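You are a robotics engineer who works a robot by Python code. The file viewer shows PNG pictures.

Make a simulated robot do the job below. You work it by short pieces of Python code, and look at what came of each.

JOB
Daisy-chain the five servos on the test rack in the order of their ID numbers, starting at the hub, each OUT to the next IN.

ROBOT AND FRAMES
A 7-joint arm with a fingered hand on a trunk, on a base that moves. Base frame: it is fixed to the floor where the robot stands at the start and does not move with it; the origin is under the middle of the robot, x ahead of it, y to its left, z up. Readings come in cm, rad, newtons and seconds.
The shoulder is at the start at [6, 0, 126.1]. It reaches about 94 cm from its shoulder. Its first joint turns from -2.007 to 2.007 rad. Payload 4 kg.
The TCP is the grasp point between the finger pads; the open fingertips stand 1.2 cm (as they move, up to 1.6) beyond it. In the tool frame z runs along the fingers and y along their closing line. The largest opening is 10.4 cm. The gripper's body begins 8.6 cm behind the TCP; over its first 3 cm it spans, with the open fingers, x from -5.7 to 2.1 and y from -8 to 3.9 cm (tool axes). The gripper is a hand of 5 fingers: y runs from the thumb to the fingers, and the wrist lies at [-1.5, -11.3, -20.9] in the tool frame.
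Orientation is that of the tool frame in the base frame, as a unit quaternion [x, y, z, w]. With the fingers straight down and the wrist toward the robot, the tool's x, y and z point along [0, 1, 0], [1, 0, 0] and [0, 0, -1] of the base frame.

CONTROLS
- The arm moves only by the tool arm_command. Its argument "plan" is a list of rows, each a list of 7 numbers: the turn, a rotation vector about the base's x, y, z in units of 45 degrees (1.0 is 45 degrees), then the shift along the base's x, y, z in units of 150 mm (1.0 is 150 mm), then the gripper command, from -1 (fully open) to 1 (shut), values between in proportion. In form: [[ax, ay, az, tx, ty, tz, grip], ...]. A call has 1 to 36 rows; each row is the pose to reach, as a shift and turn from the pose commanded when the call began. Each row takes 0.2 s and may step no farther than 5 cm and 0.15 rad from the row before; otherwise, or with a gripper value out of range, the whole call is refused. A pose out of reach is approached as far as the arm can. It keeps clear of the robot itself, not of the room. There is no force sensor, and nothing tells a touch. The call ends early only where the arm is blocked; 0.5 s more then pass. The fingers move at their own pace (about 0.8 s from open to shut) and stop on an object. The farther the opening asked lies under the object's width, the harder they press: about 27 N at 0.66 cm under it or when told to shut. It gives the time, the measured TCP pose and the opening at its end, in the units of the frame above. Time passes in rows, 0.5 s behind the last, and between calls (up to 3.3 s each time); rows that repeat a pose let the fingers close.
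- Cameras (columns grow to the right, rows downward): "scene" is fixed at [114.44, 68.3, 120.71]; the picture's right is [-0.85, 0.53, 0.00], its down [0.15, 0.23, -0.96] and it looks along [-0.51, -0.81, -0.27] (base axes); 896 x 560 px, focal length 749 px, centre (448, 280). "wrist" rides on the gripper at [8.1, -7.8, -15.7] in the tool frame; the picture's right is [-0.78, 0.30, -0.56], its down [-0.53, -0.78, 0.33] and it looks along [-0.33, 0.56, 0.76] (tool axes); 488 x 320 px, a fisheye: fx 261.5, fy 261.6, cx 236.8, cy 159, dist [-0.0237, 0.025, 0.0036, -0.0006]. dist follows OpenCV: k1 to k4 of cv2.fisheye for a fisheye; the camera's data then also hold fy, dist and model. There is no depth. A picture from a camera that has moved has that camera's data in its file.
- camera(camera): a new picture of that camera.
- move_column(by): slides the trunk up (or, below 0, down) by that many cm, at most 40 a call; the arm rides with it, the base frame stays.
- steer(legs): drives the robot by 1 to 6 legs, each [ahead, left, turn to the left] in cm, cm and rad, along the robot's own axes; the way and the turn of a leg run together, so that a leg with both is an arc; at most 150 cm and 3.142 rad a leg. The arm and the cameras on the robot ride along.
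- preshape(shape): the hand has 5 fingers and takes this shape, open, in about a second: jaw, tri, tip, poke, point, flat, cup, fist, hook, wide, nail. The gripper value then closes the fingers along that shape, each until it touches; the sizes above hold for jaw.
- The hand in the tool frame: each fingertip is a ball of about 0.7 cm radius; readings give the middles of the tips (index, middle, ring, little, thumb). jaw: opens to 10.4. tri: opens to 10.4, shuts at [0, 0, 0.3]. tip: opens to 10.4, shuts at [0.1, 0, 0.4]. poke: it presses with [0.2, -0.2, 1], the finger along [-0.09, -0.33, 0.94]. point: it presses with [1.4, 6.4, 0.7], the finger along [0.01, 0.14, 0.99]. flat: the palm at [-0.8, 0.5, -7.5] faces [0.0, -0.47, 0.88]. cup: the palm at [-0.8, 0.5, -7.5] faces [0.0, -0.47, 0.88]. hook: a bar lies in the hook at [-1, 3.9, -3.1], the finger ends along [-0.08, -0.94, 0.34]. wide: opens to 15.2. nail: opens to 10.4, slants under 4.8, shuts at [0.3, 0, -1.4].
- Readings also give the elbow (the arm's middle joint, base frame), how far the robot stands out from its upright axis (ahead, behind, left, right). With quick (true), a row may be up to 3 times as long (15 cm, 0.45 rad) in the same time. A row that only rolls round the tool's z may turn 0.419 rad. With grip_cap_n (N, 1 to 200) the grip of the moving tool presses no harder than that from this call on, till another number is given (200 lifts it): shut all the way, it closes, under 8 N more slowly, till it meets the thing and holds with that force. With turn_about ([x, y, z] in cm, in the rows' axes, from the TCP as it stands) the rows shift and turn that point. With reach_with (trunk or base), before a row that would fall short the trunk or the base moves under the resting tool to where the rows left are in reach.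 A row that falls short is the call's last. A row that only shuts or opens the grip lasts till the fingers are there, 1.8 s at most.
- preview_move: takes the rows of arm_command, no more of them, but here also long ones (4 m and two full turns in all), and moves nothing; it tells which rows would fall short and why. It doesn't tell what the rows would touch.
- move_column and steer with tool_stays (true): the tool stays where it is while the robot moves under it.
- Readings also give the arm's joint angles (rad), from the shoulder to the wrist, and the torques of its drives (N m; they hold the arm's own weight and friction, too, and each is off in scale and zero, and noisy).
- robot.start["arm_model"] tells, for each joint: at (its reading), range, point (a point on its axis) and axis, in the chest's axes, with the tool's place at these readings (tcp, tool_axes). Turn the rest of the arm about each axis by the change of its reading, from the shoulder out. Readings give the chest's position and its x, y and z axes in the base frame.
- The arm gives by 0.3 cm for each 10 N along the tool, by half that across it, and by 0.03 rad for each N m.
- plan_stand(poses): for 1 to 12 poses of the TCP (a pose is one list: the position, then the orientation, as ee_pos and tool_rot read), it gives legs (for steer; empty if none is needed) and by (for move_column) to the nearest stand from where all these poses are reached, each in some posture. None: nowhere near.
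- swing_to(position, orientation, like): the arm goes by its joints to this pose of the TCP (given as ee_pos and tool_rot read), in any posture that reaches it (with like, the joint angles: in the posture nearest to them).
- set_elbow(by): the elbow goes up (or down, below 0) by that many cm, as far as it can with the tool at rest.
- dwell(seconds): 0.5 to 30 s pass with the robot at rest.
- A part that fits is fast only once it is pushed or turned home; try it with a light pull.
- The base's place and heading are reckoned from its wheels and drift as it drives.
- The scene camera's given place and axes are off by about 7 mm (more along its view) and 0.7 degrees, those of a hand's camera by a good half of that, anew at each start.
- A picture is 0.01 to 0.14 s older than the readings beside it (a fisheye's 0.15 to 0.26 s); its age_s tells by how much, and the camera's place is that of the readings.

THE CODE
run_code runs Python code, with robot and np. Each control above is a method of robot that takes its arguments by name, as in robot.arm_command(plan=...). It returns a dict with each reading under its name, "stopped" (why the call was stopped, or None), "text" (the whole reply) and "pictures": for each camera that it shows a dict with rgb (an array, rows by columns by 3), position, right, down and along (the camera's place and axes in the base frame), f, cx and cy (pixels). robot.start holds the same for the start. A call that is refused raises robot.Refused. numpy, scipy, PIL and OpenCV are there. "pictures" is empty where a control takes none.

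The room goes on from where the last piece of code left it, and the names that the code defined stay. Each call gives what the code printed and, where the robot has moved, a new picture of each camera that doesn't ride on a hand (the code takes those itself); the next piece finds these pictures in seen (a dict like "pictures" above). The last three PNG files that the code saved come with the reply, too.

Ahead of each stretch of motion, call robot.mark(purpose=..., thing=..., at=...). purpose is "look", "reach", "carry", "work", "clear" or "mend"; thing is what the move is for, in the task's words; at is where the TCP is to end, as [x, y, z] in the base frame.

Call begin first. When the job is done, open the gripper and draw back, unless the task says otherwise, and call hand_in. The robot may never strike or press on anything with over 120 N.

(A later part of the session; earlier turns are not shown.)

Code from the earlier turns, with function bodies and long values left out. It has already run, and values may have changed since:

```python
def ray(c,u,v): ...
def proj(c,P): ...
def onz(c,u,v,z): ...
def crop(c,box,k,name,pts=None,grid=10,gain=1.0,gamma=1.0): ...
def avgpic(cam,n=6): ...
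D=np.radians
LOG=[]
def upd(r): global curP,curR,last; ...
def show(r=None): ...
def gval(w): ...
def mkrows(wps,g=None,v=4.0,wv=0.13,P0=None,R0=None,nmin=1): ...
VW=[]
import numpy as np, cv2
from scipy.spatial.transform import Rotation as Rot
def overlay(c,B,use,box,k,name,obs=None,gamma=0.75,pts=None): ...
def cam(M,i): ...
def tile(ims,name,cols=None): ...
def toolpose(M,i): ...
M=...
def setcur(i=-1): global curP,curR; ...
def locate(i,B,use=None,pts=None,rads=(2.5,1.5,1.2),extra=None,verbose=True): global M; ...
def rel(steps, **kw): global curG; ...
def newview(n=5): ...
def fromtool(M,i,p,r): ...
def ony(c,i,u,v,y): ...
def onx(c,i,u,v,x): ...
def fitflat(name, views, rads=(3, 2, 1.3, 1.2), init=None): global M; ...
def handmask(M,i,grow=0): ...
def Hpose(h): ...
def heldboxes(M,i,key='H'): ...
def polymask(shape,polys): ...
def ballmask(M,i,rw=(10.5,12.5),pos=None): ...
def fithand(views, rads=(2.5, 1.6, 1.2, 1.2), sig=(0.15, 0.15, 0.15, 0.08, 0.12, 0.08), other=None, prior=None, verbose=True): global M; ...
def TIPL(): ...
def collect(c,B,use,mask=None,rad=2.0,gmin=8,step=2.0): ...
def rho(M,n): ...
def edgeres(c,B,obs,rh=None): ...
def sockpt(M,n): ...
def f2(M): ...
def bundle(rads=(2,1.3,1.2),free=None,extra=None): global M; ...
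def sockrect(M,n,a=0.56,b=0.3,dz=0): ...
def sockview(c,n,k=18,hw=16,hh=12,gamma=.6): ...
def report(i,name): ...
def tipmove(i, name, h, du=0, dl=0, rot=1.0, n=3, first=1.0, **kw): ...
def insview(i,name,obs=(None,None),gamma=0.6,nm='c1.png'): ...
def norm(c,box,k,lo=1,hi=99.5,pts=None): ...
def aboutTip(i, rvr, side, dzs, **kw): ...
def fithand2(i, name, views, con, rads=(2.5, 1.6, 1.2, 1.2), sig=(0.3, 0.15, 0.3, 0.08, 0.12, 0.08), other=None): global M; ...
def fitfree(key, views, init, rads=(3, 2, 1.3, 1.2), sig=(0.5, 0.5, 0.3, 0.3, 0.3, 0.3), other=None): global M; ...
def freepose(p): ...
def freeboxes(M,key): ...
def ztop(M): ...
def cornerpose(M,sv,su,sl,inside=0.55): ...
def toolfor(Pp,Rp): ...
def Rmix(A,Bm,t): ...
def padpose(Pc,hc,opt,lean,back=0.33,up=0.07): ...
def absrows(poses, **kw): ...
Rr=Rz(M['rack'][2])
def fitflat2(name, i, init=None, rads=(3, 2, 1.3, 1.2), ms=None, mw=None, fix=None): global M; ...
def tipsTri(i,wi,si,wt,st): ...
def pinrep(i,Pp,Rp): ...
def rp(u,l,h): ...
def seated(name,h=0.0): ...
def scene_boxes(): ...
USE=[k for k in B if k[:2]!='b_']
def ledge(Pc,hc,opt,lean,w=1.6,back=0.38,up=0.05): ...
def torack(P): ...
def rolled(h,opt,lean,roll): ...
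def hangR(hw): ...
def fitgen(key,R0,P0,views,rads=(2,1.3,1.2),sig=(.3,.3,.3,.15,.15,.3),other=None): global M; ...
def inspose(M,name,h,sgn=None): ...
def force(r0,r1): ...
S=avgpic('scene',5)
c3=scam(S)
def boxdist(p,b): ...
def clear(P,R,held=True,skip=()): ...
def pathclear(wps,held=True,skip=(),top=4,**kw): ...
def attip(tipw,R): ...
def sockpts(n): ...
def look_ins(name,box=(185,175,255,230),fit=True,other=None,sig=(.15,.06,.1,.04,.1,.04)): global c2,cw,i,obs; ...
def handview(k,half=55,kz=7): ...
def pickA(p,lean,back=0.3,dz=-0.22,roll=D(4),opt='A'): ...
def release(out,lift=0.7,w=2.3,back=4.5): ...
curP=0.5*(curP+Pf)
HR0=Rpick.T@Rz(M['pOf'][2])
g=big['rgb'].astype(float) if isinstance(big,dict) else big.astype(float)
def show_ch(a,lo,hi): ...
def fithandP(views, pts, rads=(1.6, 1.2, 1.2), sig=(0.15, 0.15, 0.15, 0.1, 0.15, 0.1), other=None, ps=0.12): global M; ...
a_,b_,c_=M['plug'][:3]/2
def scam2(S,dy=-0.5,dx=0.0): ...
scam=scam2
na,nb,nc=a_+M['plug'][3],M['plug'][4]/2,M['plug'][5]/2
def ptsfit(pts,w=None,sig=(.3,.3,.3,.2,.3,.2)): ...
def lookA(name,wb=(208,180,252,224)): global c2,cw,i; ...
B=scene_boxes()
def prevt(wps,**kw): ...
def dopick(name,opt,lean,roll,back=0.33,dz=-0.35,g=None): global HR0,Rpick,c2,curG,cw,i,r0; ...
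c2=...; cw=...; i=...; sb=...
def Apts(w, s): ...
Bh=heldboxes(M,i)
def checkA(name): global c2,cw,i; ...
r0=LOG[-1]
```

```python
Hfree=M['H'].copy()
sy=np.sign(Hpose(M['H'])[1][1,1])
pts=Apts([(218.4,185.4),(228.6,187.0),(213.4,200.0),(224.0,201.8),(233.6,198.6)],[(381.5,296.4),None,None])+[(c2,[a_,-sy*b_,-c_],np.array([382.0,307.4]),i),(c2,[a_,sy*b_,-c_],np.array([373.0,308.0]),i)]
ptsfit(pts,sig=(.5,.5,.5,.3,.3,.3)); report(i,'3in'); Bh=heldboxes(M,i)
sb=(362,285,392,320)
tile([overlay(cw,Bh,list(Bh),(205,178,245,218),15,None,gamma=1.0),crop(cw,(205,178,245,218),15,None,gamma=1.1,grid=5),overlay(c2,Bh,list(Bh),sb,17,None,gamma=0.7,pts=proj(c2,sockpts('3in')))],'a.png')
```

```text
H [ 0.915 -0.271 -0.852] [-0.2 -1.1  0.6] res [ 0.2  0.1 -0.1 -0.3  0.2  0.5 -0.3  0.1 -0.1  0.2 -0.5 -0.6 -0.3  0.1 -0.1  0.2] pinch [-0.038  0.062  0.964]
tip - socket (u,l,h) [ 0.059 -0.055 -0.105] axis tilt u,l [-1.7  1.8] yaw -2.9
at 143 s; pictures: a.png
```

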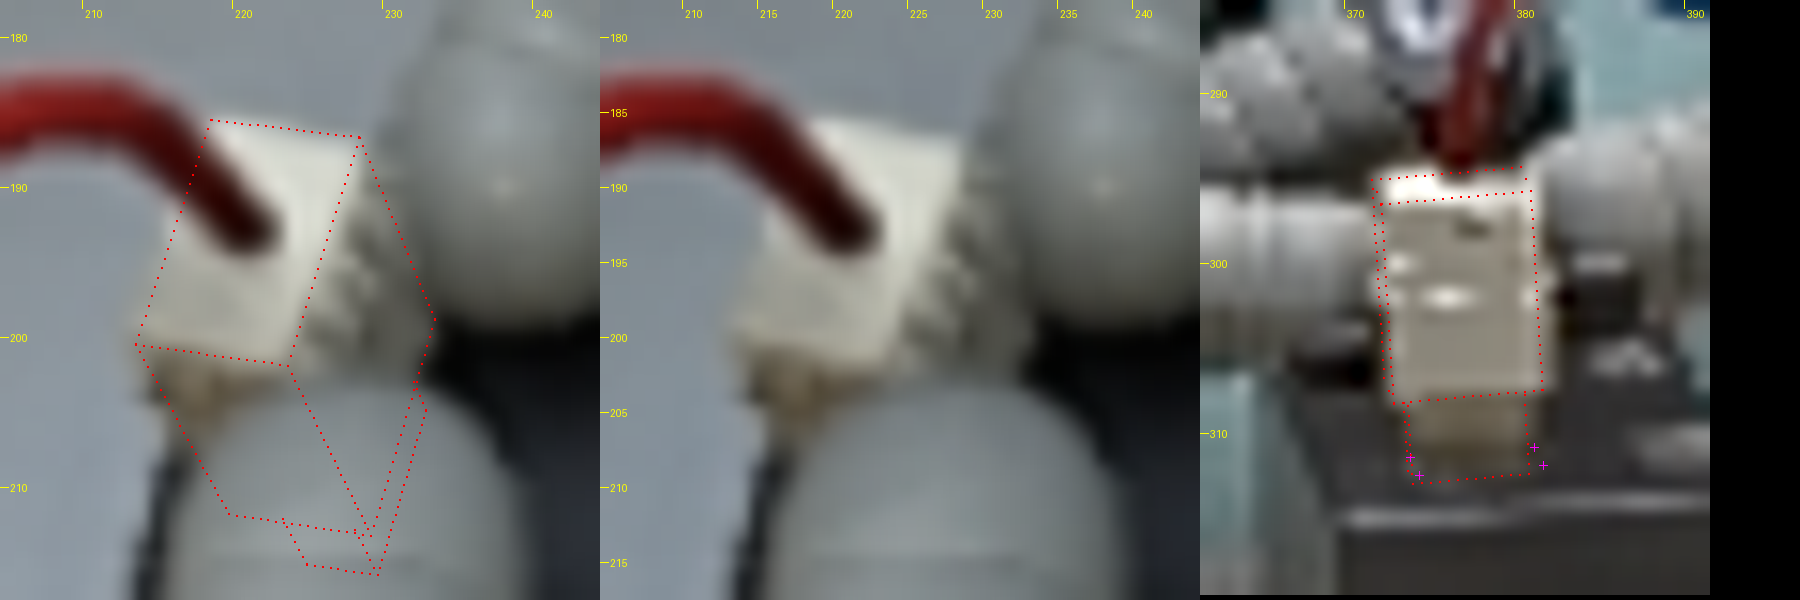

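```python
def pushtwist(steps):
    # steps: (du,dl,dz,yaw,tilt about l) about the nose tip
    Pt,Rt=toolpose(M,i); p_,r_=Hpose(M['H']); tip=Rt@(p_+r_[:,0]*TIPL()); st=[]
    for du,dl,dz,yw,tl in steps:
        rv=Rr@[0,D(tl),D(yw)]; Rk=Rot.from_rotvec(rv).as_matrix(); st.append((Rr@[du,dl,-dz]+tip-Rk@tip,rv,None))
    return rel(st)
r=pushtwist([(-0.08,0.03,0.03,1.5,0),(-0.16,0.05,0.12,3,0),(-0.16,0.05,0.25,3,0)])
print(force(r0,LOG[-1])); lookA('3in',wb=(203,176,247,220))
```

```text
t 143.6 stopped None pos [72.74, -17.11, 88.64] rot [0.756, 0.508, 0.336, -0.24] w 0.46 tips [0.37, 0.78, -1.31] [0.67, -1.39, -1.48]
  q [0.517, 1.361, -0.171, 1.393, -1.225, -0.972, 1.613] tau [-1.78, -11.21, -1.42, 0.35, -1.29, 1.55, -0.49] elbow [47.89, -16.77, 133.41] chest [11.99, 0.1, 126.29]
(array([ 1.091, -2.538, 15.498]), np.float64(16.770139539221713))
view 103 n 461 rms 0.72 corr [-0.079 -0.183  0.069 -0.001  0.001  0.001] tool [ 72.836 -16.99   88.708]
tip - socket (u,l,h) [ 0.045 -0.098 -0.202] axis tilt u,l [-1.6  1.7] yaw -0.2
at 144 s; pictures: scene, a.png
```

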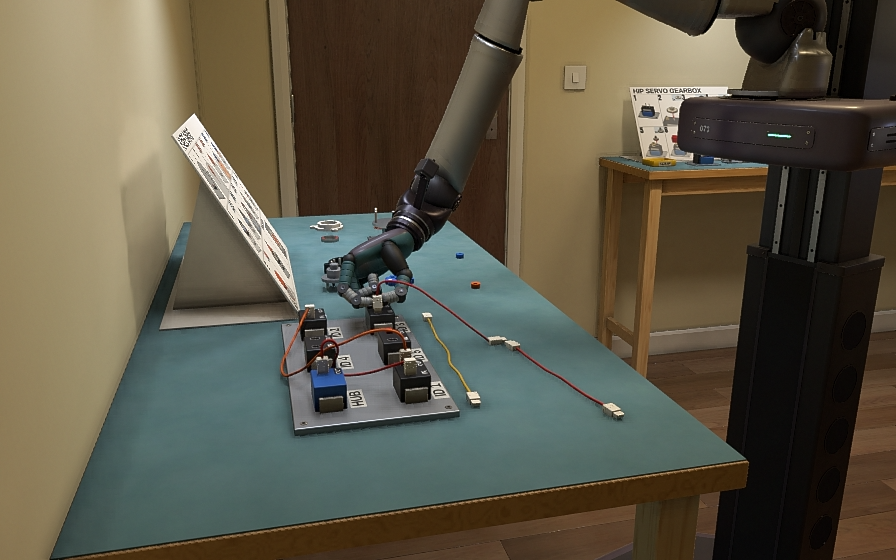

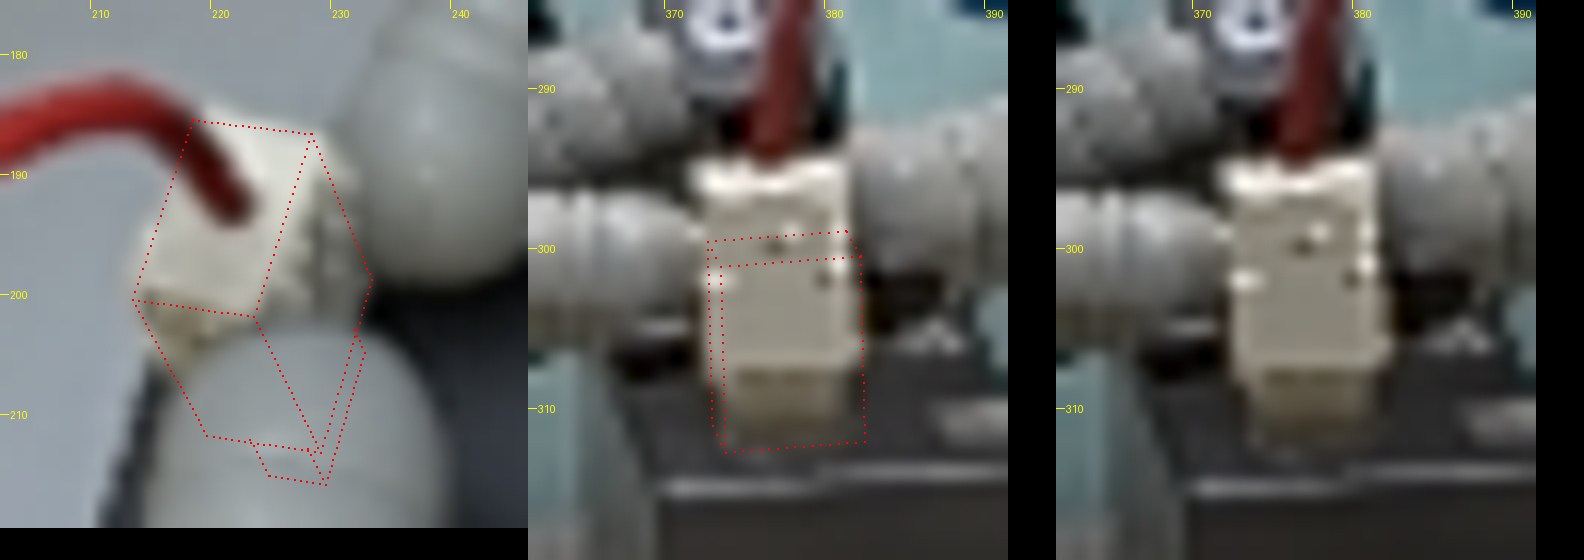

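```python
iNow=i; Hnow=M['H'].copy(); HR0now=HR0.copy()
c89=cam(M,89); c97=cam(M,97)
ims=[]
for n,c_ in (('3in',c89),('3out',c89),('5in',c97),('4in',c97),('4out',c97),('2out',c97)):
    a=proj(c_,sockpt(M,n))[0]; ims.append(crop(c_,(int(a[0]-12),int(a[1]-12),int(a[0]+13),int(a[1]+13)),16,None,gamma=0.6,pts=proj(c_,sockpts(n)),grid=0))
tile(ims,'a.png',cols=3)
tile([crop(VW[k],(205,178,245,218),15,None,gamma=1.1,grid=5) for k in (85,103)],'b.png')
crop(cam(M,103),(0,0,488,320),2.4,'c.png',gamma=0.8,grid=0)
```

```text
at 144 s; pictures: a.png, b.png, c.png
```

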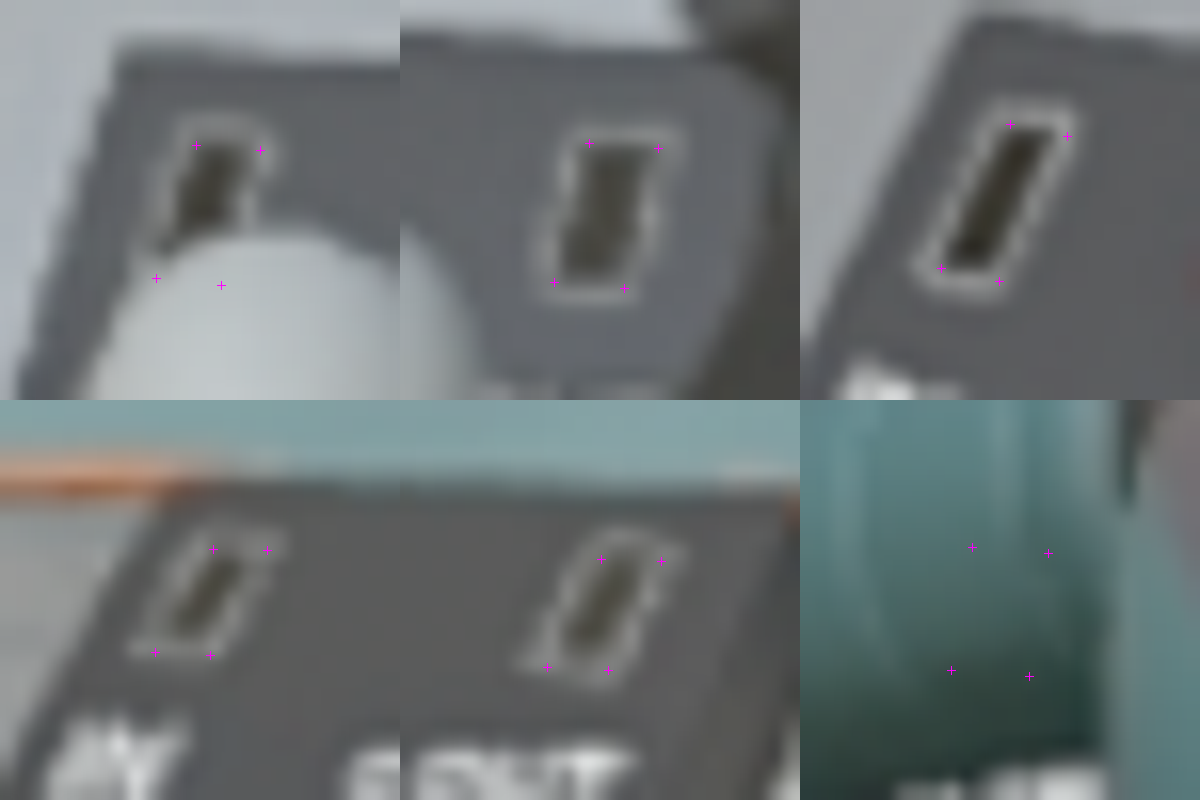

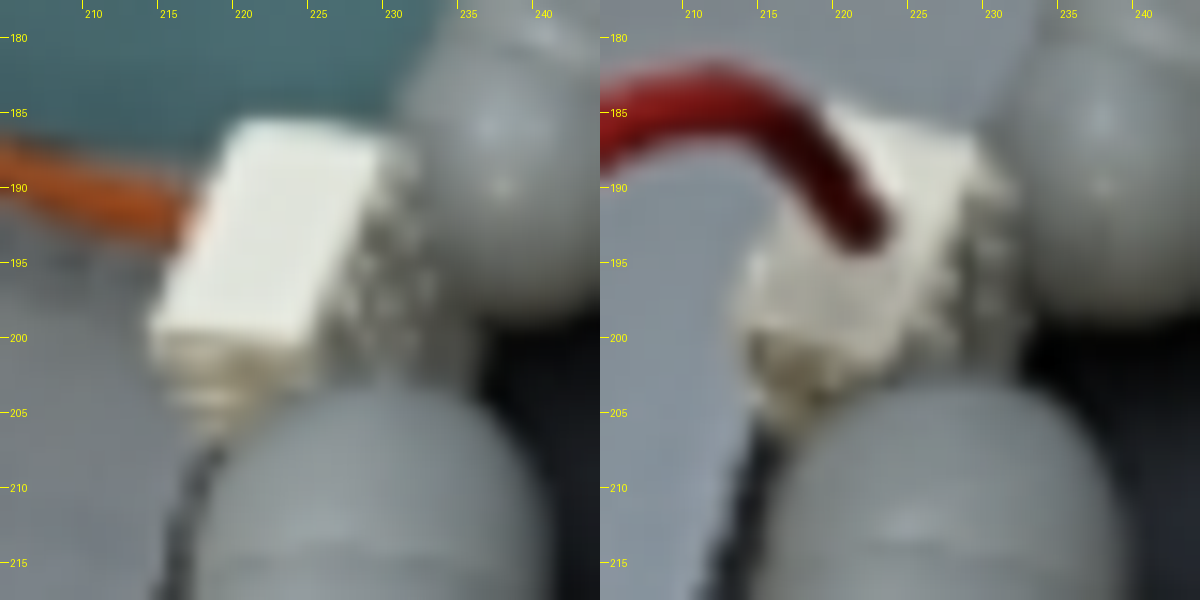

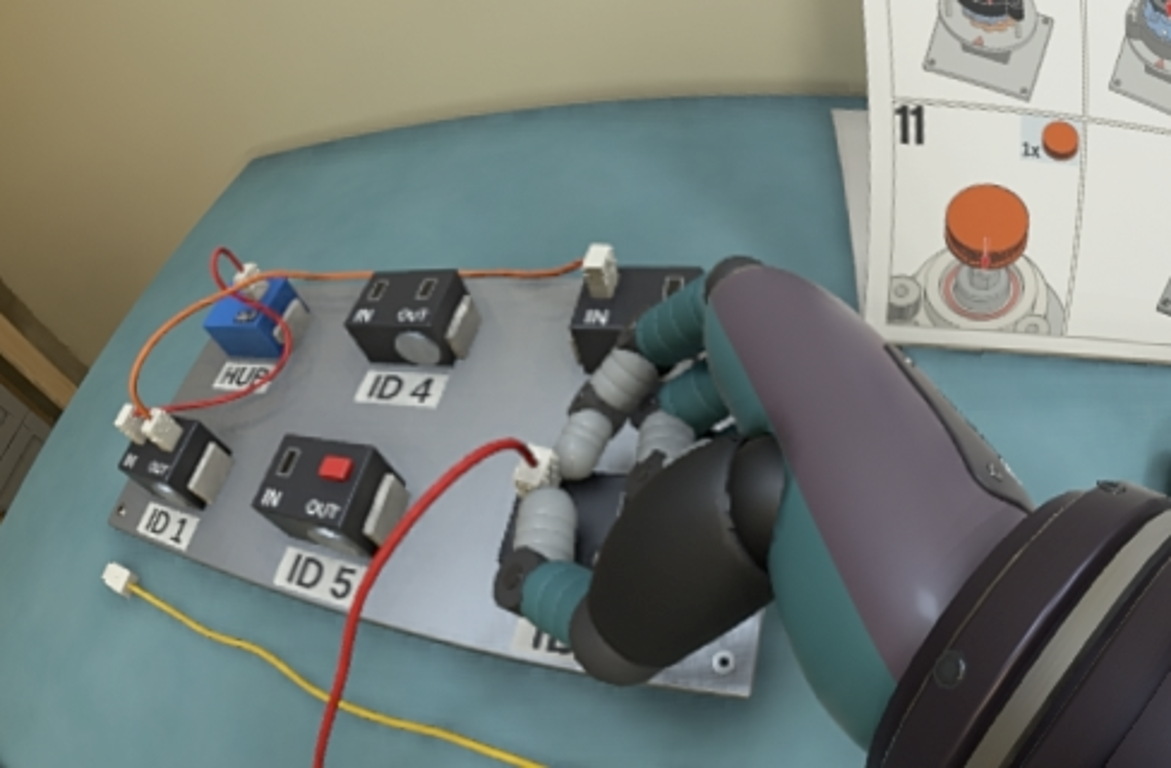

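```python
i=85; cw=cam(M,i); c2=scam(VW[i]['S']); M['H']=np.r_[0.8,-0.25,-0.9,0,-0.14,0.05]
pts=Apts([(220.3,185.6),(230.0,186.4),(214.5,199.4),(224.6,200.4),(236.8,199.5)],[(312.8,305.4),None,None])+[(c2,[a_,-sy*b_,-c_],np.array([314.3,316.8]),i)]
ptsfit(pts,sig=(.5,.5,.5,.3,.3,.3)); report(i,'2in'); Bh=heldboxes(M,i)
im0=overlay(cw,Bh,list(Bh),(205,178,245,218),15,None,gamma=1.0)
i=iNow; cw=cam(M,i); c2=scam(VW[i]['S']); M['H']=Hnow.copy()
pts=Apts([(219.4,184.6),(229.5,186.8),(213.4,199.2),(223.8,201.4),(233.4,198.8)],[(381.3,296.4),None,None])+[(c2,[a_,-sy*b_,-c_],np.array([382.3,307.0]),i),(c2,[a_,sy*b_,-c_],np.array([373.0,308.0]),i)]
ptsfit(pts,sig=(.5,.5,.5,.3,.3,.3)); report(i,'3in'); Bh=heldboxes(M,i)
tile([im0,overlay(cw,Bh,list(Bh),(205,178,245,218),15,None,gamma=1.0),overlay(c2,Bh,list(Bh),sb,17,None,gamma=0.7,pts=proj(c2,sockpts('3in')))],'a.png')
S=avgpic('scene',20); c3=scam(S); g=c3['rgb'].astype(float).mean(2)
print(np.arange(370,386))
for y in range(305,317): print(y,g[y,370:386].round().astype(int))
g=scam(VW[97]['S'])['rgb'].astype(float).mean(2); print('free')
for y in range(309,315): print(y,g[y,370:386].round().astype(int))
```

```text
Traceback (most recent call last):
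  File "code125", line 3, in <module>
    pts=Apts([(220.3,185.6),(230.0,186.4),(214.5,199.4),(224.6,200.4),(236.8,199.5)],[(312.8,305.4),None,None])+[(c2,[a_,-sy*b_,-c_],np.array([314.3,316.8]),i)]
        ~~~~^^^^^^^^^^^^^^^^^^^^^^^^^^^^^^^^^^^^^^^^^^^^^^^^^^^^^^^^^^^^^^^^^^^^^^^^^^^^^^^^^^^^^^^^^^^^^^^^^^^
  File "code119", line 5, in Apts
    W=[[-a_,sy*b_,-c_],[-a_,sy*b_,c_],[-a_,-sy*b_,-c_],[-a_,-sy*b_,c_],[a_,sy*b_,c_]]
                  ^^^
TypeError: bad operand type for unary -: 'dict'
at 144 s; pictures: none, as the robot has not moved
```

```python
a_,b_,c_=M['plug'][:3]/2
i=85; cw=cam(M,i); c2=scam(VW[i]['S']); M['H']=np.r_[0.8,-0.25,-0.9,0,-0.14,0.05]
pts=Apts([(220.3,185.6),(230.0,186.4),(214.5,199.4),(224.6,200.4),(236.8,199.5)],[(312.8,305.4),None,None])+[(c2,[a_,-sy*b_,-c_],np.array([314.3,316.8]),i)]
ptsfit(pts,sig=(.5,.5,.5,.3,.3,.3)); report(i,'2in'); Bh=heldboxes(M,i)
im0=overlay(cw,Bh,list(Bh),(205,178,245,218),15,None,gamma=1.0)
i=iNow; cw=cam(M,i); c2=scam(VW[i]['S']); M['H']=Hnow.copy()
pts=Apts([(219.4,184.6),(229.5,186.8),(213.4,199.2),(223.8,201.4),(233.4,198.8)],[(381.3,296.4),None,None])+[(c2,[a_,-sy*b_,-c_],np.array([382.3,307.0]),i),(c2,[a_,sy*b_,-c_],np.array([373.0,308.0]),i)]
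ptsfit(pts,sig=(.5,.5,.5,.3,.3,.3)); report(i,'3in'); Bh=heldboxes(M,i)
tile([im0,overlay(cw,Bh,list(Bh),(205,178,245,218),15,None,gamma=1.0),overlay(c2,Bh,list(Bh),sb,17,None,gamma=0.7,pts=proj(c2,sockpts('3in')))],'a.png')
S=avgpic('scene',20); c3=scam(S); g=c3['rgb'].astype(float).mean(2)
print(np.arange(370,386))
for y in range(305,317): print(y,g[y,370:386].round().astype(int))
g=scam(VW[97]['S'])['rgb'].astype(float).mean(2); print('free')
for y in range(305,315): print(y,g[y,370:386].round().astype(int))
```

```text
H [ 0.76  -0.21  -0.868] [ 2.1 -8.3  3.8] res [-0.   0.1 -0.3 -0.2  0.3  0.4 -0.2  0.2 -0.1  0.5 -0.8 -0.5 -1.  -0.2] pinch [-0.038  0.01   0.855]
tip - socket (u,l,h) [ 0.041 -0.058 -0.629] axis tilt u,l [-3.2 -0.5] yaw -0.7
H [ 0.961 -0.277 -0.918] [-1.6  1.   3.5] res [ 0.1  0.1 -0.2 -0.2  0.1  0.2 -0.2  0.1 -0.   0.2 -0.4 -0.9 -0.5  0.3  0.1  0.3] pinch [0.002 0.12  0.944]
tip - socket (u,l,h) [ 0.015 -0.058 -0.121] axis tilt u,l [-2.6  4. ] yaw -3.1
[370 371 372 373 374 375 376 377 378 379 380 381 382 383 384 385]
305 [ 91  78  36 119 113 107 110 110 109 110 112 119  70   8   2  29]
306 [ 17   9  21 120 114 112 112 112 112 113 110 121 118  33  34  63]
307 [  3   0  15 100 120 118 119 121 120 120 122 123  74  24  27  29]
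308 [10 14 23 75 95 60 56 66 58 63 70 56 21 22 26 24]
309 [31 30 24 25 75 67 61 61 62 63 69 47 18 24 25 25]
310 [27 27 25 22 50 58 56 55 53 57 59 43 22 26 27 27]
311 [30 28 26 23 42 40 40 37 37 37 39 33 31 27 28 28]
312 [34 33 31 28 51 34 35 33 37 41 37 34 27 28 27 28]
313 [34 32 35 28 32 40 49 39 31 30 31 28 26 27 28 28]
314 [28 40 38 34 29 32 36 39 33 33 51 52 63 69 75 75]
315 [57 98 92 84 85 78 70 73 64 51 41 32 28 26 24 24]
316 [22 30 26 24 25 23 22 22 22 20 18 19 20 21 21 21]
free
305 [29 32 27 44 78 66 66 63 62 67 72 36 21 29 51 65]
306 [26 49 12 42 82 71 70 69 68 69 75 37 22 30 27 75]
307 [24 26 31 29 63 79 79 77 77 78 83 26 22 25 21 24]
308 [26 25 24 20 20 22 21 21 21 20 23 21 24 25 23 22]
309 [25 25 24 23 22 22 21 21 22 20 18 22 20 19 19 20]
310 [24 23 22 22 20 21 22 20 23 19 19 19 20 18 20 19]
311 [22 23 24 23 23 32 35 33 34 33 26 24 41 22 21 22]
312 [23 25 28 28 51 14 10 11 21 32 26 25 32 24 16 19]
313 [21 23 26 26 22 29 36 28 22 21 20 19 20 20 20 20]
314 [19 27 27 24 24 23 24 28 28 28 31 37 49 57 62 62]
at 144 s; pictures: a.png
```

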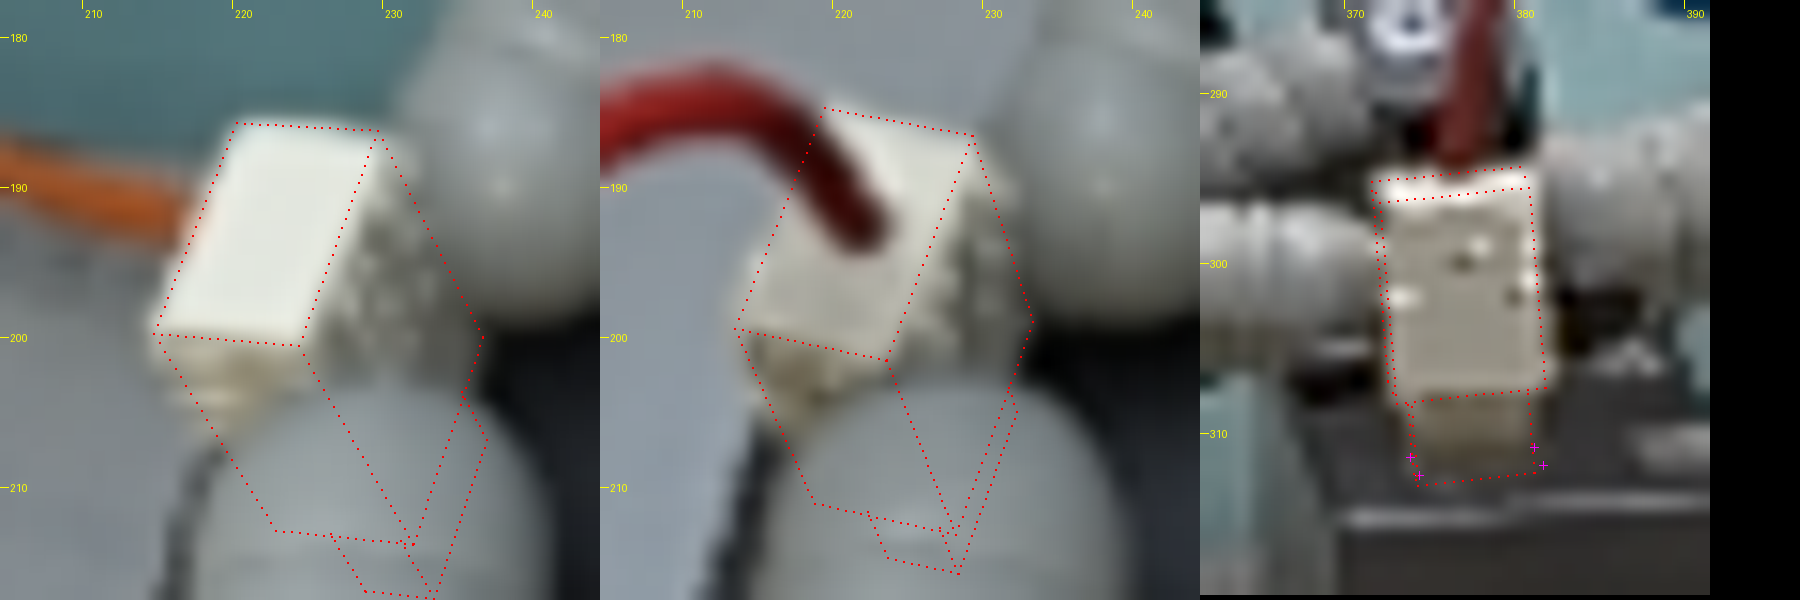

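```python
robot.mark(purpose='mend',thing='red plug stuck in the lead-in of IN of servo ID 3',at=[float(x) for x in curP+[0,0,1.0]])
r=rel([(Rr@[u_,l_,z],None,None) for u_,l_,z in ((0.1,0,0.5),(0.2,-0.03,1.0),(0.24,-0.08,1.45))])
print(force(r0,LOG[-1]))
M['H']=Hfree.copy(); d=checkA('3in')
tile([crop(cw,(208,180,252,224),14,None,gamma=1.0,grid=5),crop(c2,(362,285,392,320),17,None,gamma=0.8,grid=5)],'b.png')
```

```text
t 144.8 stopped None pos [72.76, -17.08, 89.28] rot [0.758, 0.507, 0.332, -0.243] w 0.27 tips [0.38, 0.72, -1.27] [0.32, -1.39, -1.51]
  q [0.511, 1.337, -0.175, 1.414, -1.234, -0.965, 1.623] tau [-0.39, -20.73, -0.6, -3.55, 0.46, -1.0, -0.04] elbow [47.43, -16.81, 134.31] chest [12.14, 0.07, 126.18]
(array([ 0.878,  0.099, -0.508]), np.float64(0.12415153074398458))
view 105 n 445 rms 0.77 corr [-0.246 -0.173  0.038 -0.002 -0.    -0.002] tool [ 72.886 -16.824  89.37 ]
tip - socket (u,l,h) [ 0.054 -0.082  0.023] axis tilt u,l [0.1 0.2] yaw 2.8
fit - reading (u,l,h) [0.041 0.283 0.09 ]
at 145 s; pictures: scene, a.png, b.png
```

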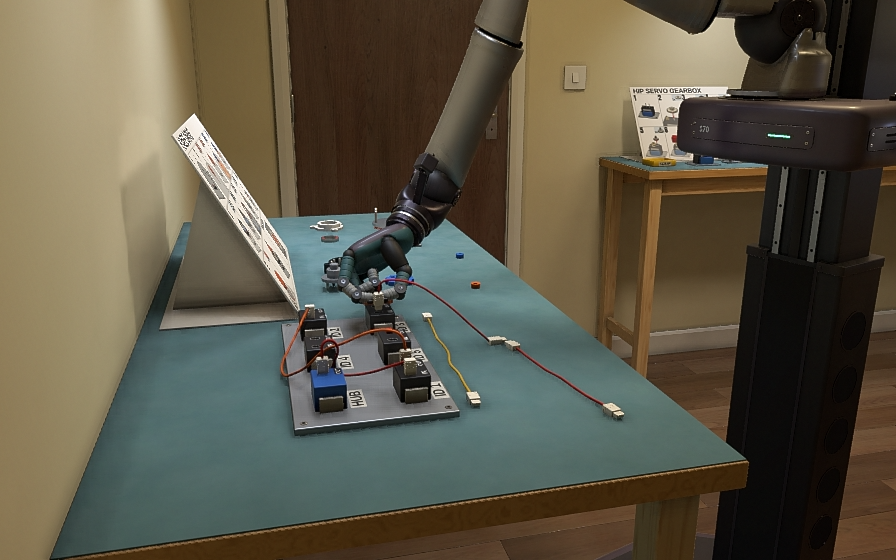

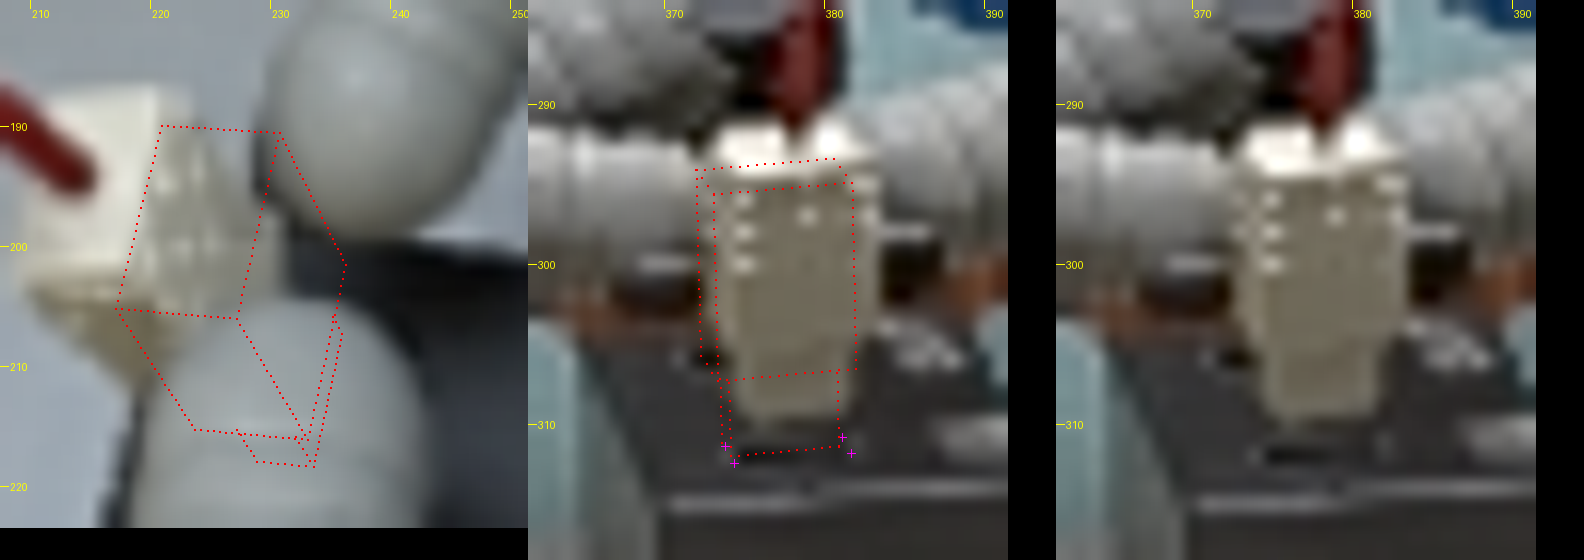

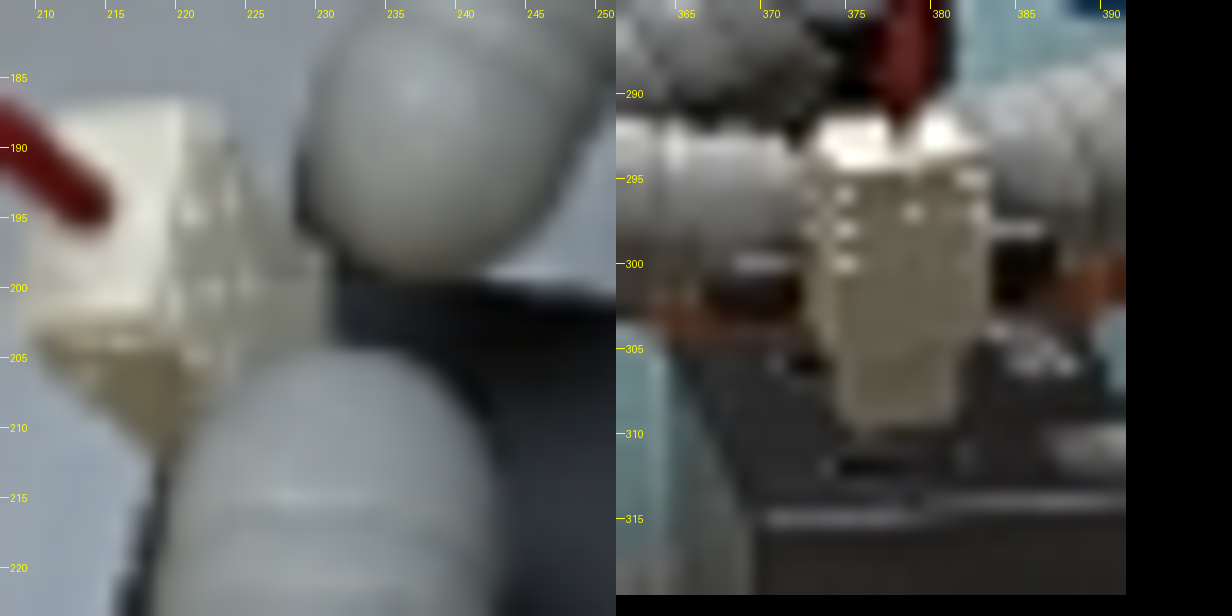

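```python
M['H']=np.r_[1.0,-0.3,-0.3,0,-0.2,-0.15]
pts=Apts([(210.5,187.6),(220.4,186.6),(208.8,203.2),(218.8,202.8),(230.8,198.0)],[(383.0,293.8),(381.8,309.2),(375.3,309.8)])
ptsfit(pts,sig=(.5,.5,.5,.3,.3,.3)); report(i,'3in'); Bh=heldboxes(M,i)
p_,r_=Hpose(M['H']); print('tips in plug frame',(VW[i]['tips'][[0,4]]-p_)@r_)
tile([overlay(cw,Bh,list(Bh),(200,178,245,223),14,None,gamma=1.0),overlay(c2,Bh,list(Bh),sb,17,None,gamma=0.7,pts=proj(c2,sockpts('3in')))],'a.png')
crop(c2,(330,250,540,380),5,'b.png',gamma=0.8)
```

```text
H [ 1.057 -0.377 -0.604] [  4.9 -12.   -7.9] res [ 0.7  0.6  0.1  0.2  0.   0.1 -0.4 -0.6 -0.6  0.2 -0.  -0.2 -0.5 -0.3 -0.5  0.1] pinch [ 0.141 -0.056  1.253]
tip - socket (u,l,h) [0.025 0.072 0.425] axis tilt u,l [ 0.8 -9.3] yaw 9.4
tips in plug frame [[ 0.278  0.854  1.14 ]
 [ 0.083 -1.248  0.907]]
at 145 s; pictures: a.png, b.png
```

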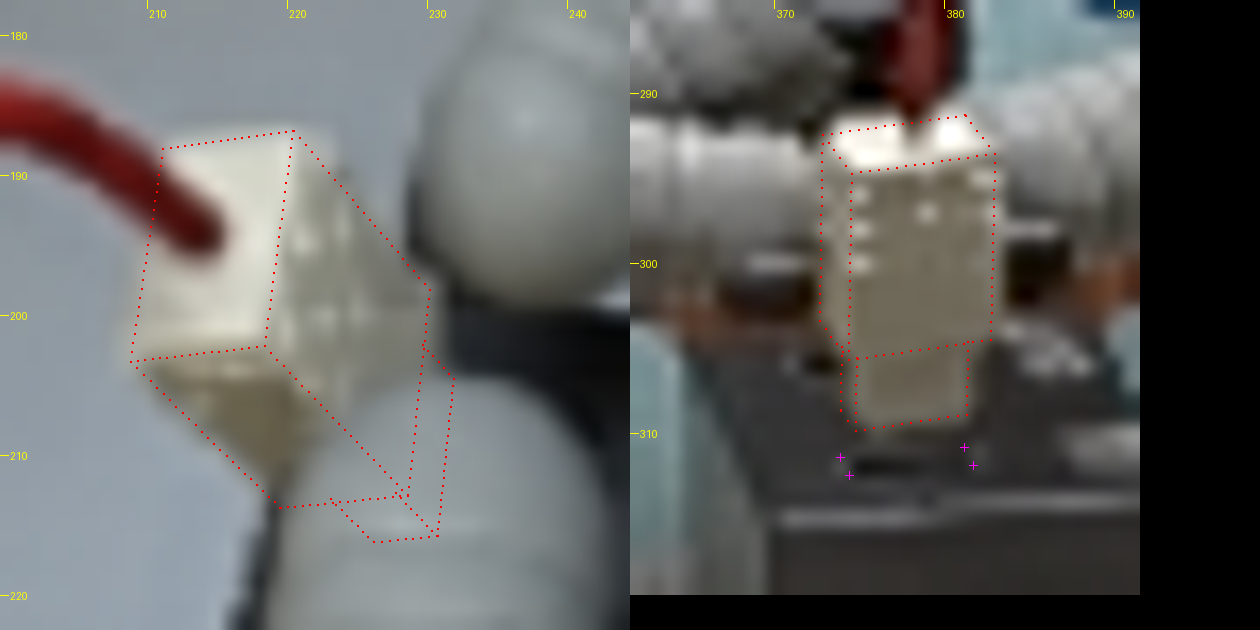

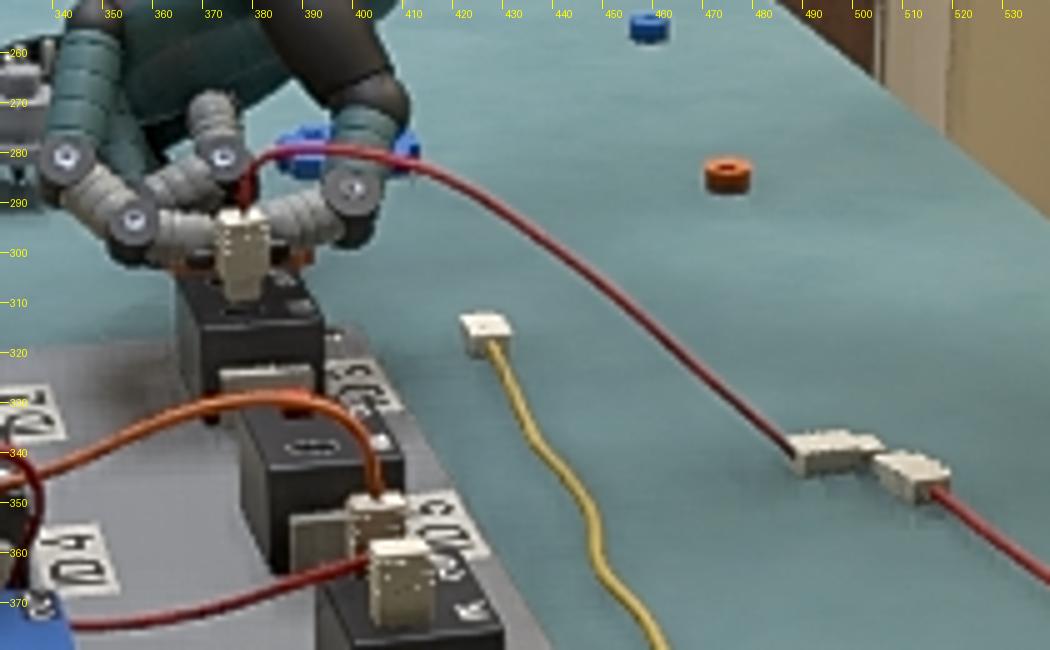

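```python
for nm,px,h in (('orange gear',(377,298),0.6),('spacer',(475,285),0.7),('blue gear',(399,280),0.6),('Al',(497,340),0.4),('Br',(512,345),0.4)):
    X=onz(c2,*px,M['z0'][0]+h); print(nm,X.round(1),torack(X).round(1))
setcur(i)
pS=np.array([61.0,-26.0,D(-87)])
Pp,Rp=pickA(pS,D(44),back=-0.15,dz=0.55)
Ra=Rmix(curR,Rp,0.15); Rb=Rmix(curR,Rp,0.75)
wps=[(curP+[-0.3,-0.2,1.2],curR,1.5),(np.array([66.5,-21,91.0]),Ra,2.5),(Pp+[0.8,0.6,3.3],Rb,2.5),(Pp+[0,0,1.0],Rp,1.5),(Pp,Rp,0.6)]
pathclear(wps); print(prevt(wps))
```

```text
orange gear [ 65.8 -30.4  85.7] [ -6.3 -24.2   0.6]
spacer [ 49.3 -27.9  85.8] [-22.8 -26.9   0.7]
blue gear [ 58.2 -37.2  85.7] [-11.4 -33.1   0.6]
Al [60.4 -6.5 85.5] [-18.8  -3.1   0.4]
Br [59.8 -4.  85.5] [-20.1  -1.    0.4]
rows 17 [('plug', (-0.6, 'table', 17)), ('nose', (-0.1, 'table', 17)), ('thumb', (0.3, 'table', 17)), ('idx', (0.4, 'table', 17)), ('dip', (0.4, 'table', 17)), ('tip', (0.9, 'table', 17))]
(17, 'every row is in reach')
at 145 s; pictures: scene
```

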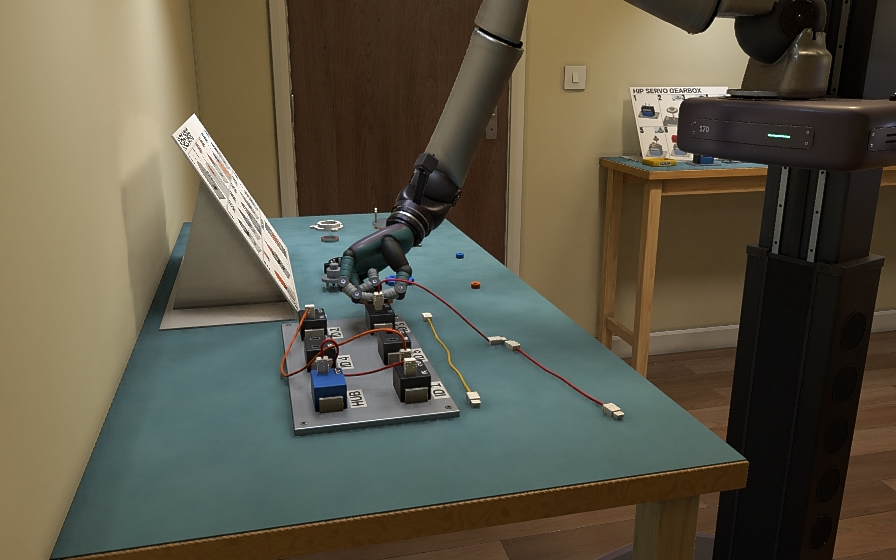

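```python
pS=np.array([60.0,-25.3,D(-91)])
Pp,Rp=pickA(pS,D(44),back=-0.15,dz=0.6)
Ra=Rmix(curR,Rp,0.15); Rb=Rmix(curR,Rp,0.75)
wps=[(curP+[-0.3,-0.2,1.2],curR,1.5),(np.array([66.5,-20.5,91.0]),Ra,2.5),(Pp+[0.8,0.6,3.3],Rb,2.5),(Pp+[0,0,1.0],Rp,1.5),(Pp,Rp,0.6)]
robot.mark(purpose='mend',thing='red plug that slipped in the fingers: lay it down to grip anew',at=[float(x) for x in Pp])
rows=mkrows(wps); rows+=[rows[-1][:6]+[gval(2.3)]]
r=robot.arm_command(plan=rows,grip_cap_n=8); curG=gval(2.3); upd(r); show()
i=newview(2); i=newview(5); cw=cam(M,i); c2=scam(VW[i]['S'])
tile([crop(cw,(185,165,275,235),8,None,gamma=0.7),crop(c2,(400,260,530,360),5.6,None,gamma=0.7)],'a.png')
```

```text
t 150.2 stopped None pos [59.99, -26.87, 85.51] rot [0.672, 0.639, -0.245, 0.283] w 2.31 tips [0.16, 1.91, -1.35] [0.2, -1.95, -1.5]
  q [-0.326, 1.581, -0.728, 1.887, 0.286, -0.782, 0.033] tau [0.07, -16.0, -6.55, 1.02, 0.64, -0.79, 0.03] elbow [51.24, 11.38, 125.24] chest [12.17, 0.11, 125.98]
at 150 s; pictures: scene, a.png
```

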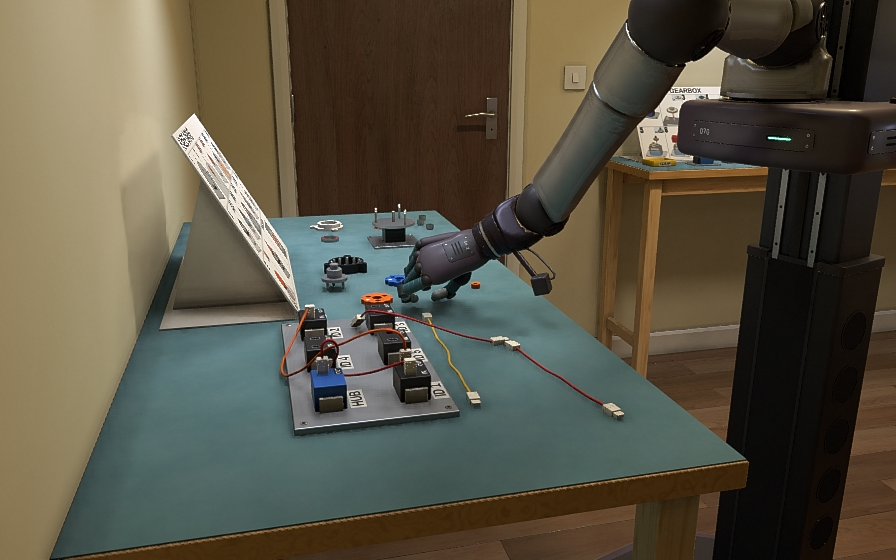

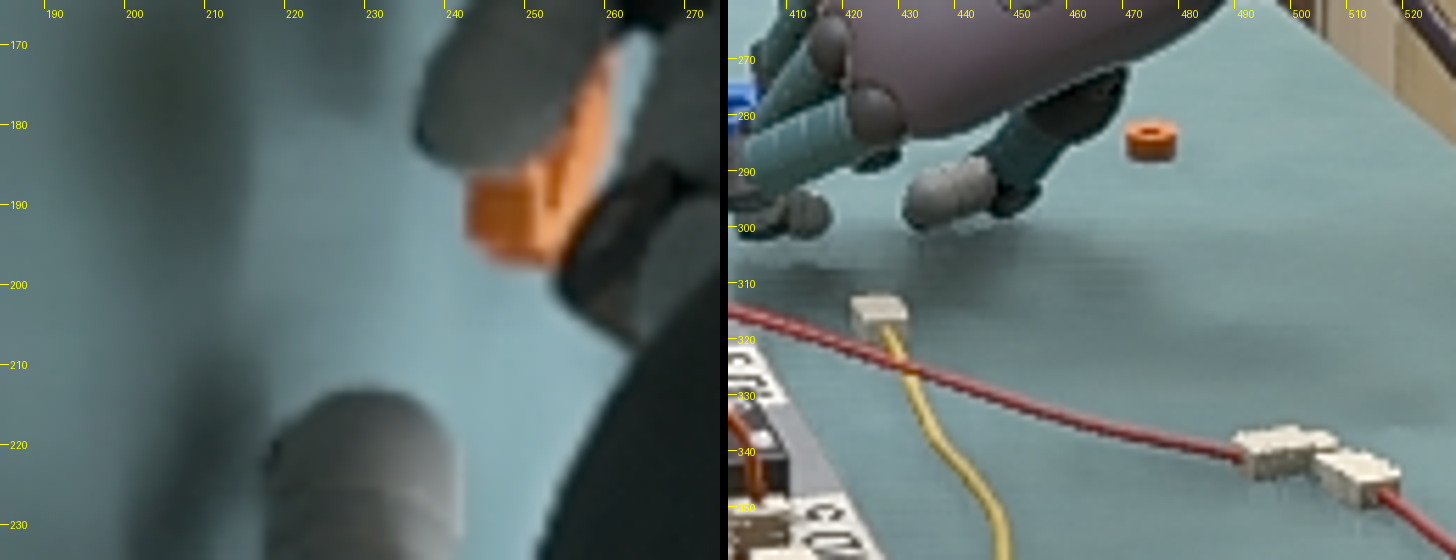

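```python
crop(c2,(335,290,425,350),14,'a.png',gamma=0.7,grid=10)
crop(cw,(0,0,488,320),2.4,'b.png',gamma=0.8,grid=20)
```

```text
at 150 s; pictures: a.png, b.png
```

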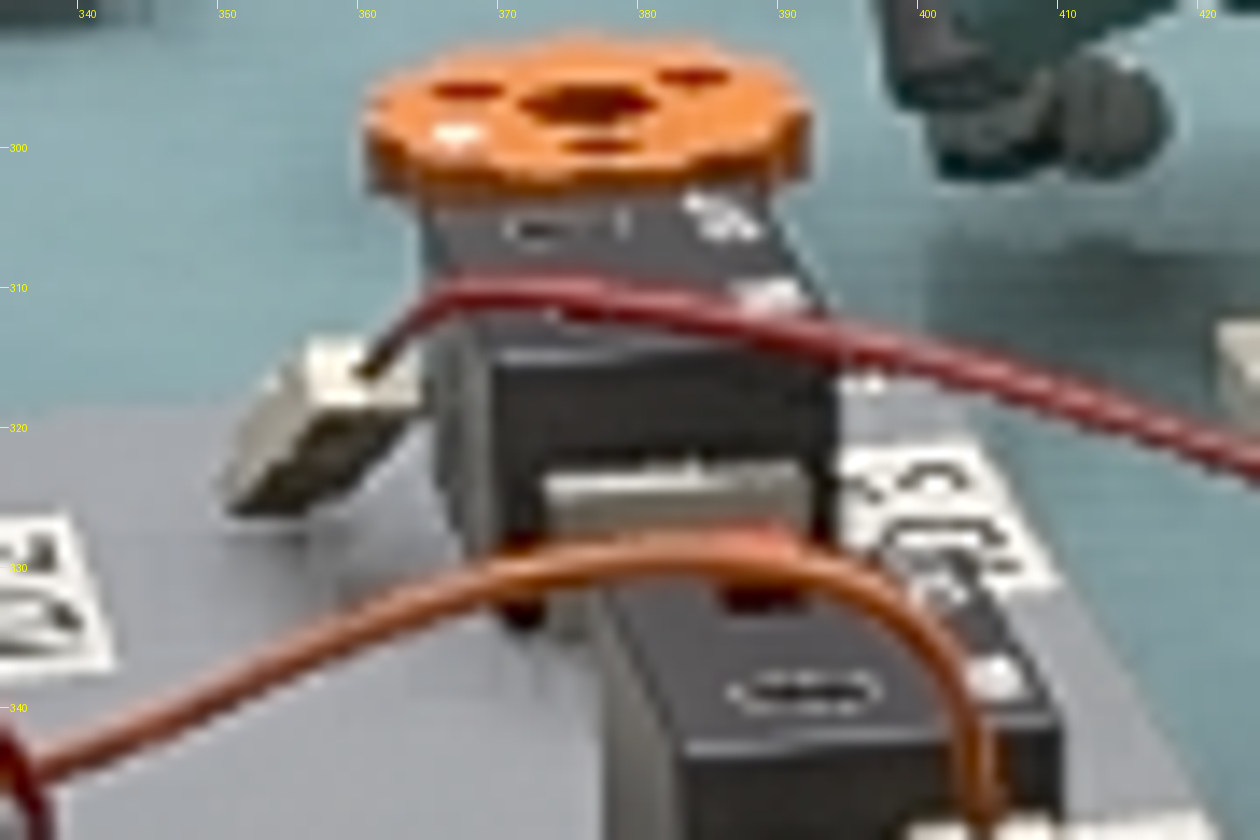

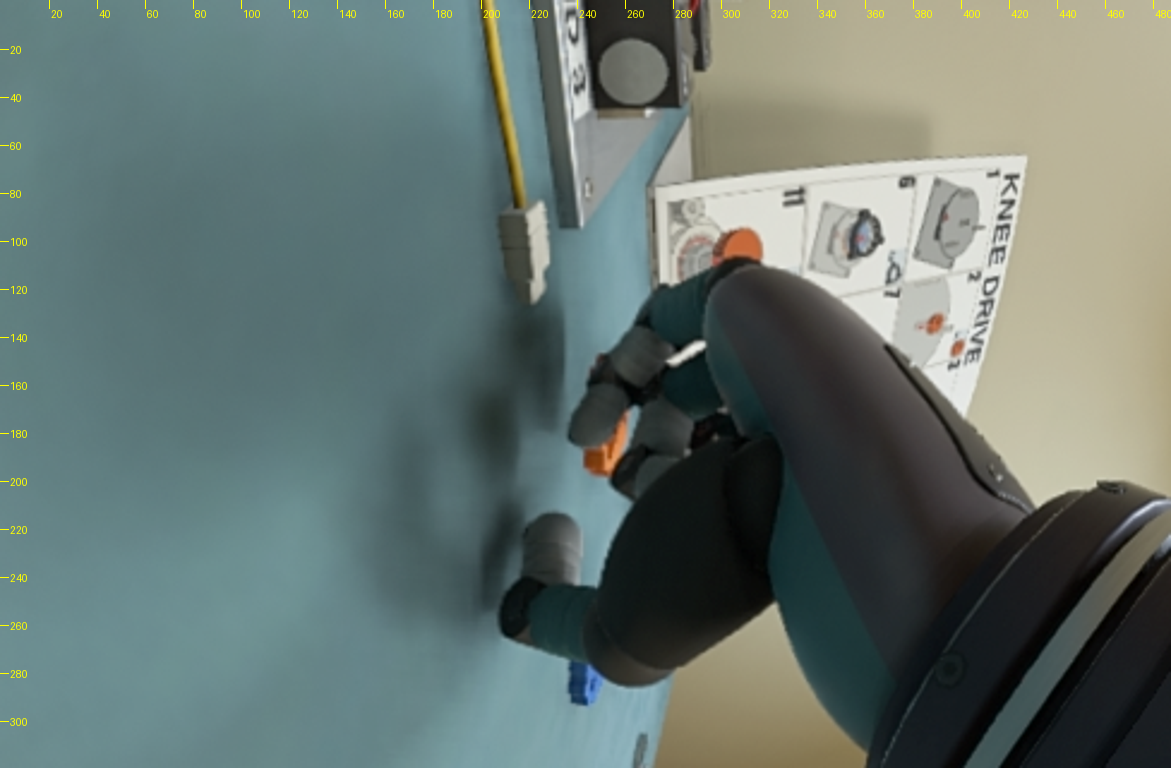

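```python
for px in [(366,310.6),(375,310.5),(385,312.3),(392,313.6)]:
    X=onz(c2,*px,ztop(M)+0.13); print(px,torack(X).round(2))
def onl(c,u,v,l):
    d=ray(c,u,v); o=torack(c['position']); dd=Rr.T@d; return o+dd*(l-o[1])/dd[1]
for l in (-9.5,-10,-10.5,-11):
    print(l,onl(c2,360.3,316.2,l).round(2),onl(c2,353.3,325.6,l).round(2))
```

```text
(366, 310.6) [-2.54 -9.51  3.7 ]
(375, 310.5) [-3.71 -9.26  3.7 ]
(385, 312.3) [-4.86 -8.21  3.7 ]
(392, 313.6) [-5.66 -7.47  3.7 ]
-9.5 [-1.76 -9.5   2.98] [-0.79 -9.5   1.75]
-10 [ -1.83 -10.     2.81] [ -0.85 -10.     1.57]
-10.5 [ -1.89 -10.5    2.64] [ -0.91 -10.5    1.39]
-11 [ -1.96 -11.     2.46] [ -0.97 -11.     1.21]
at 150 s; pictures: none, as the robot has not moved
```

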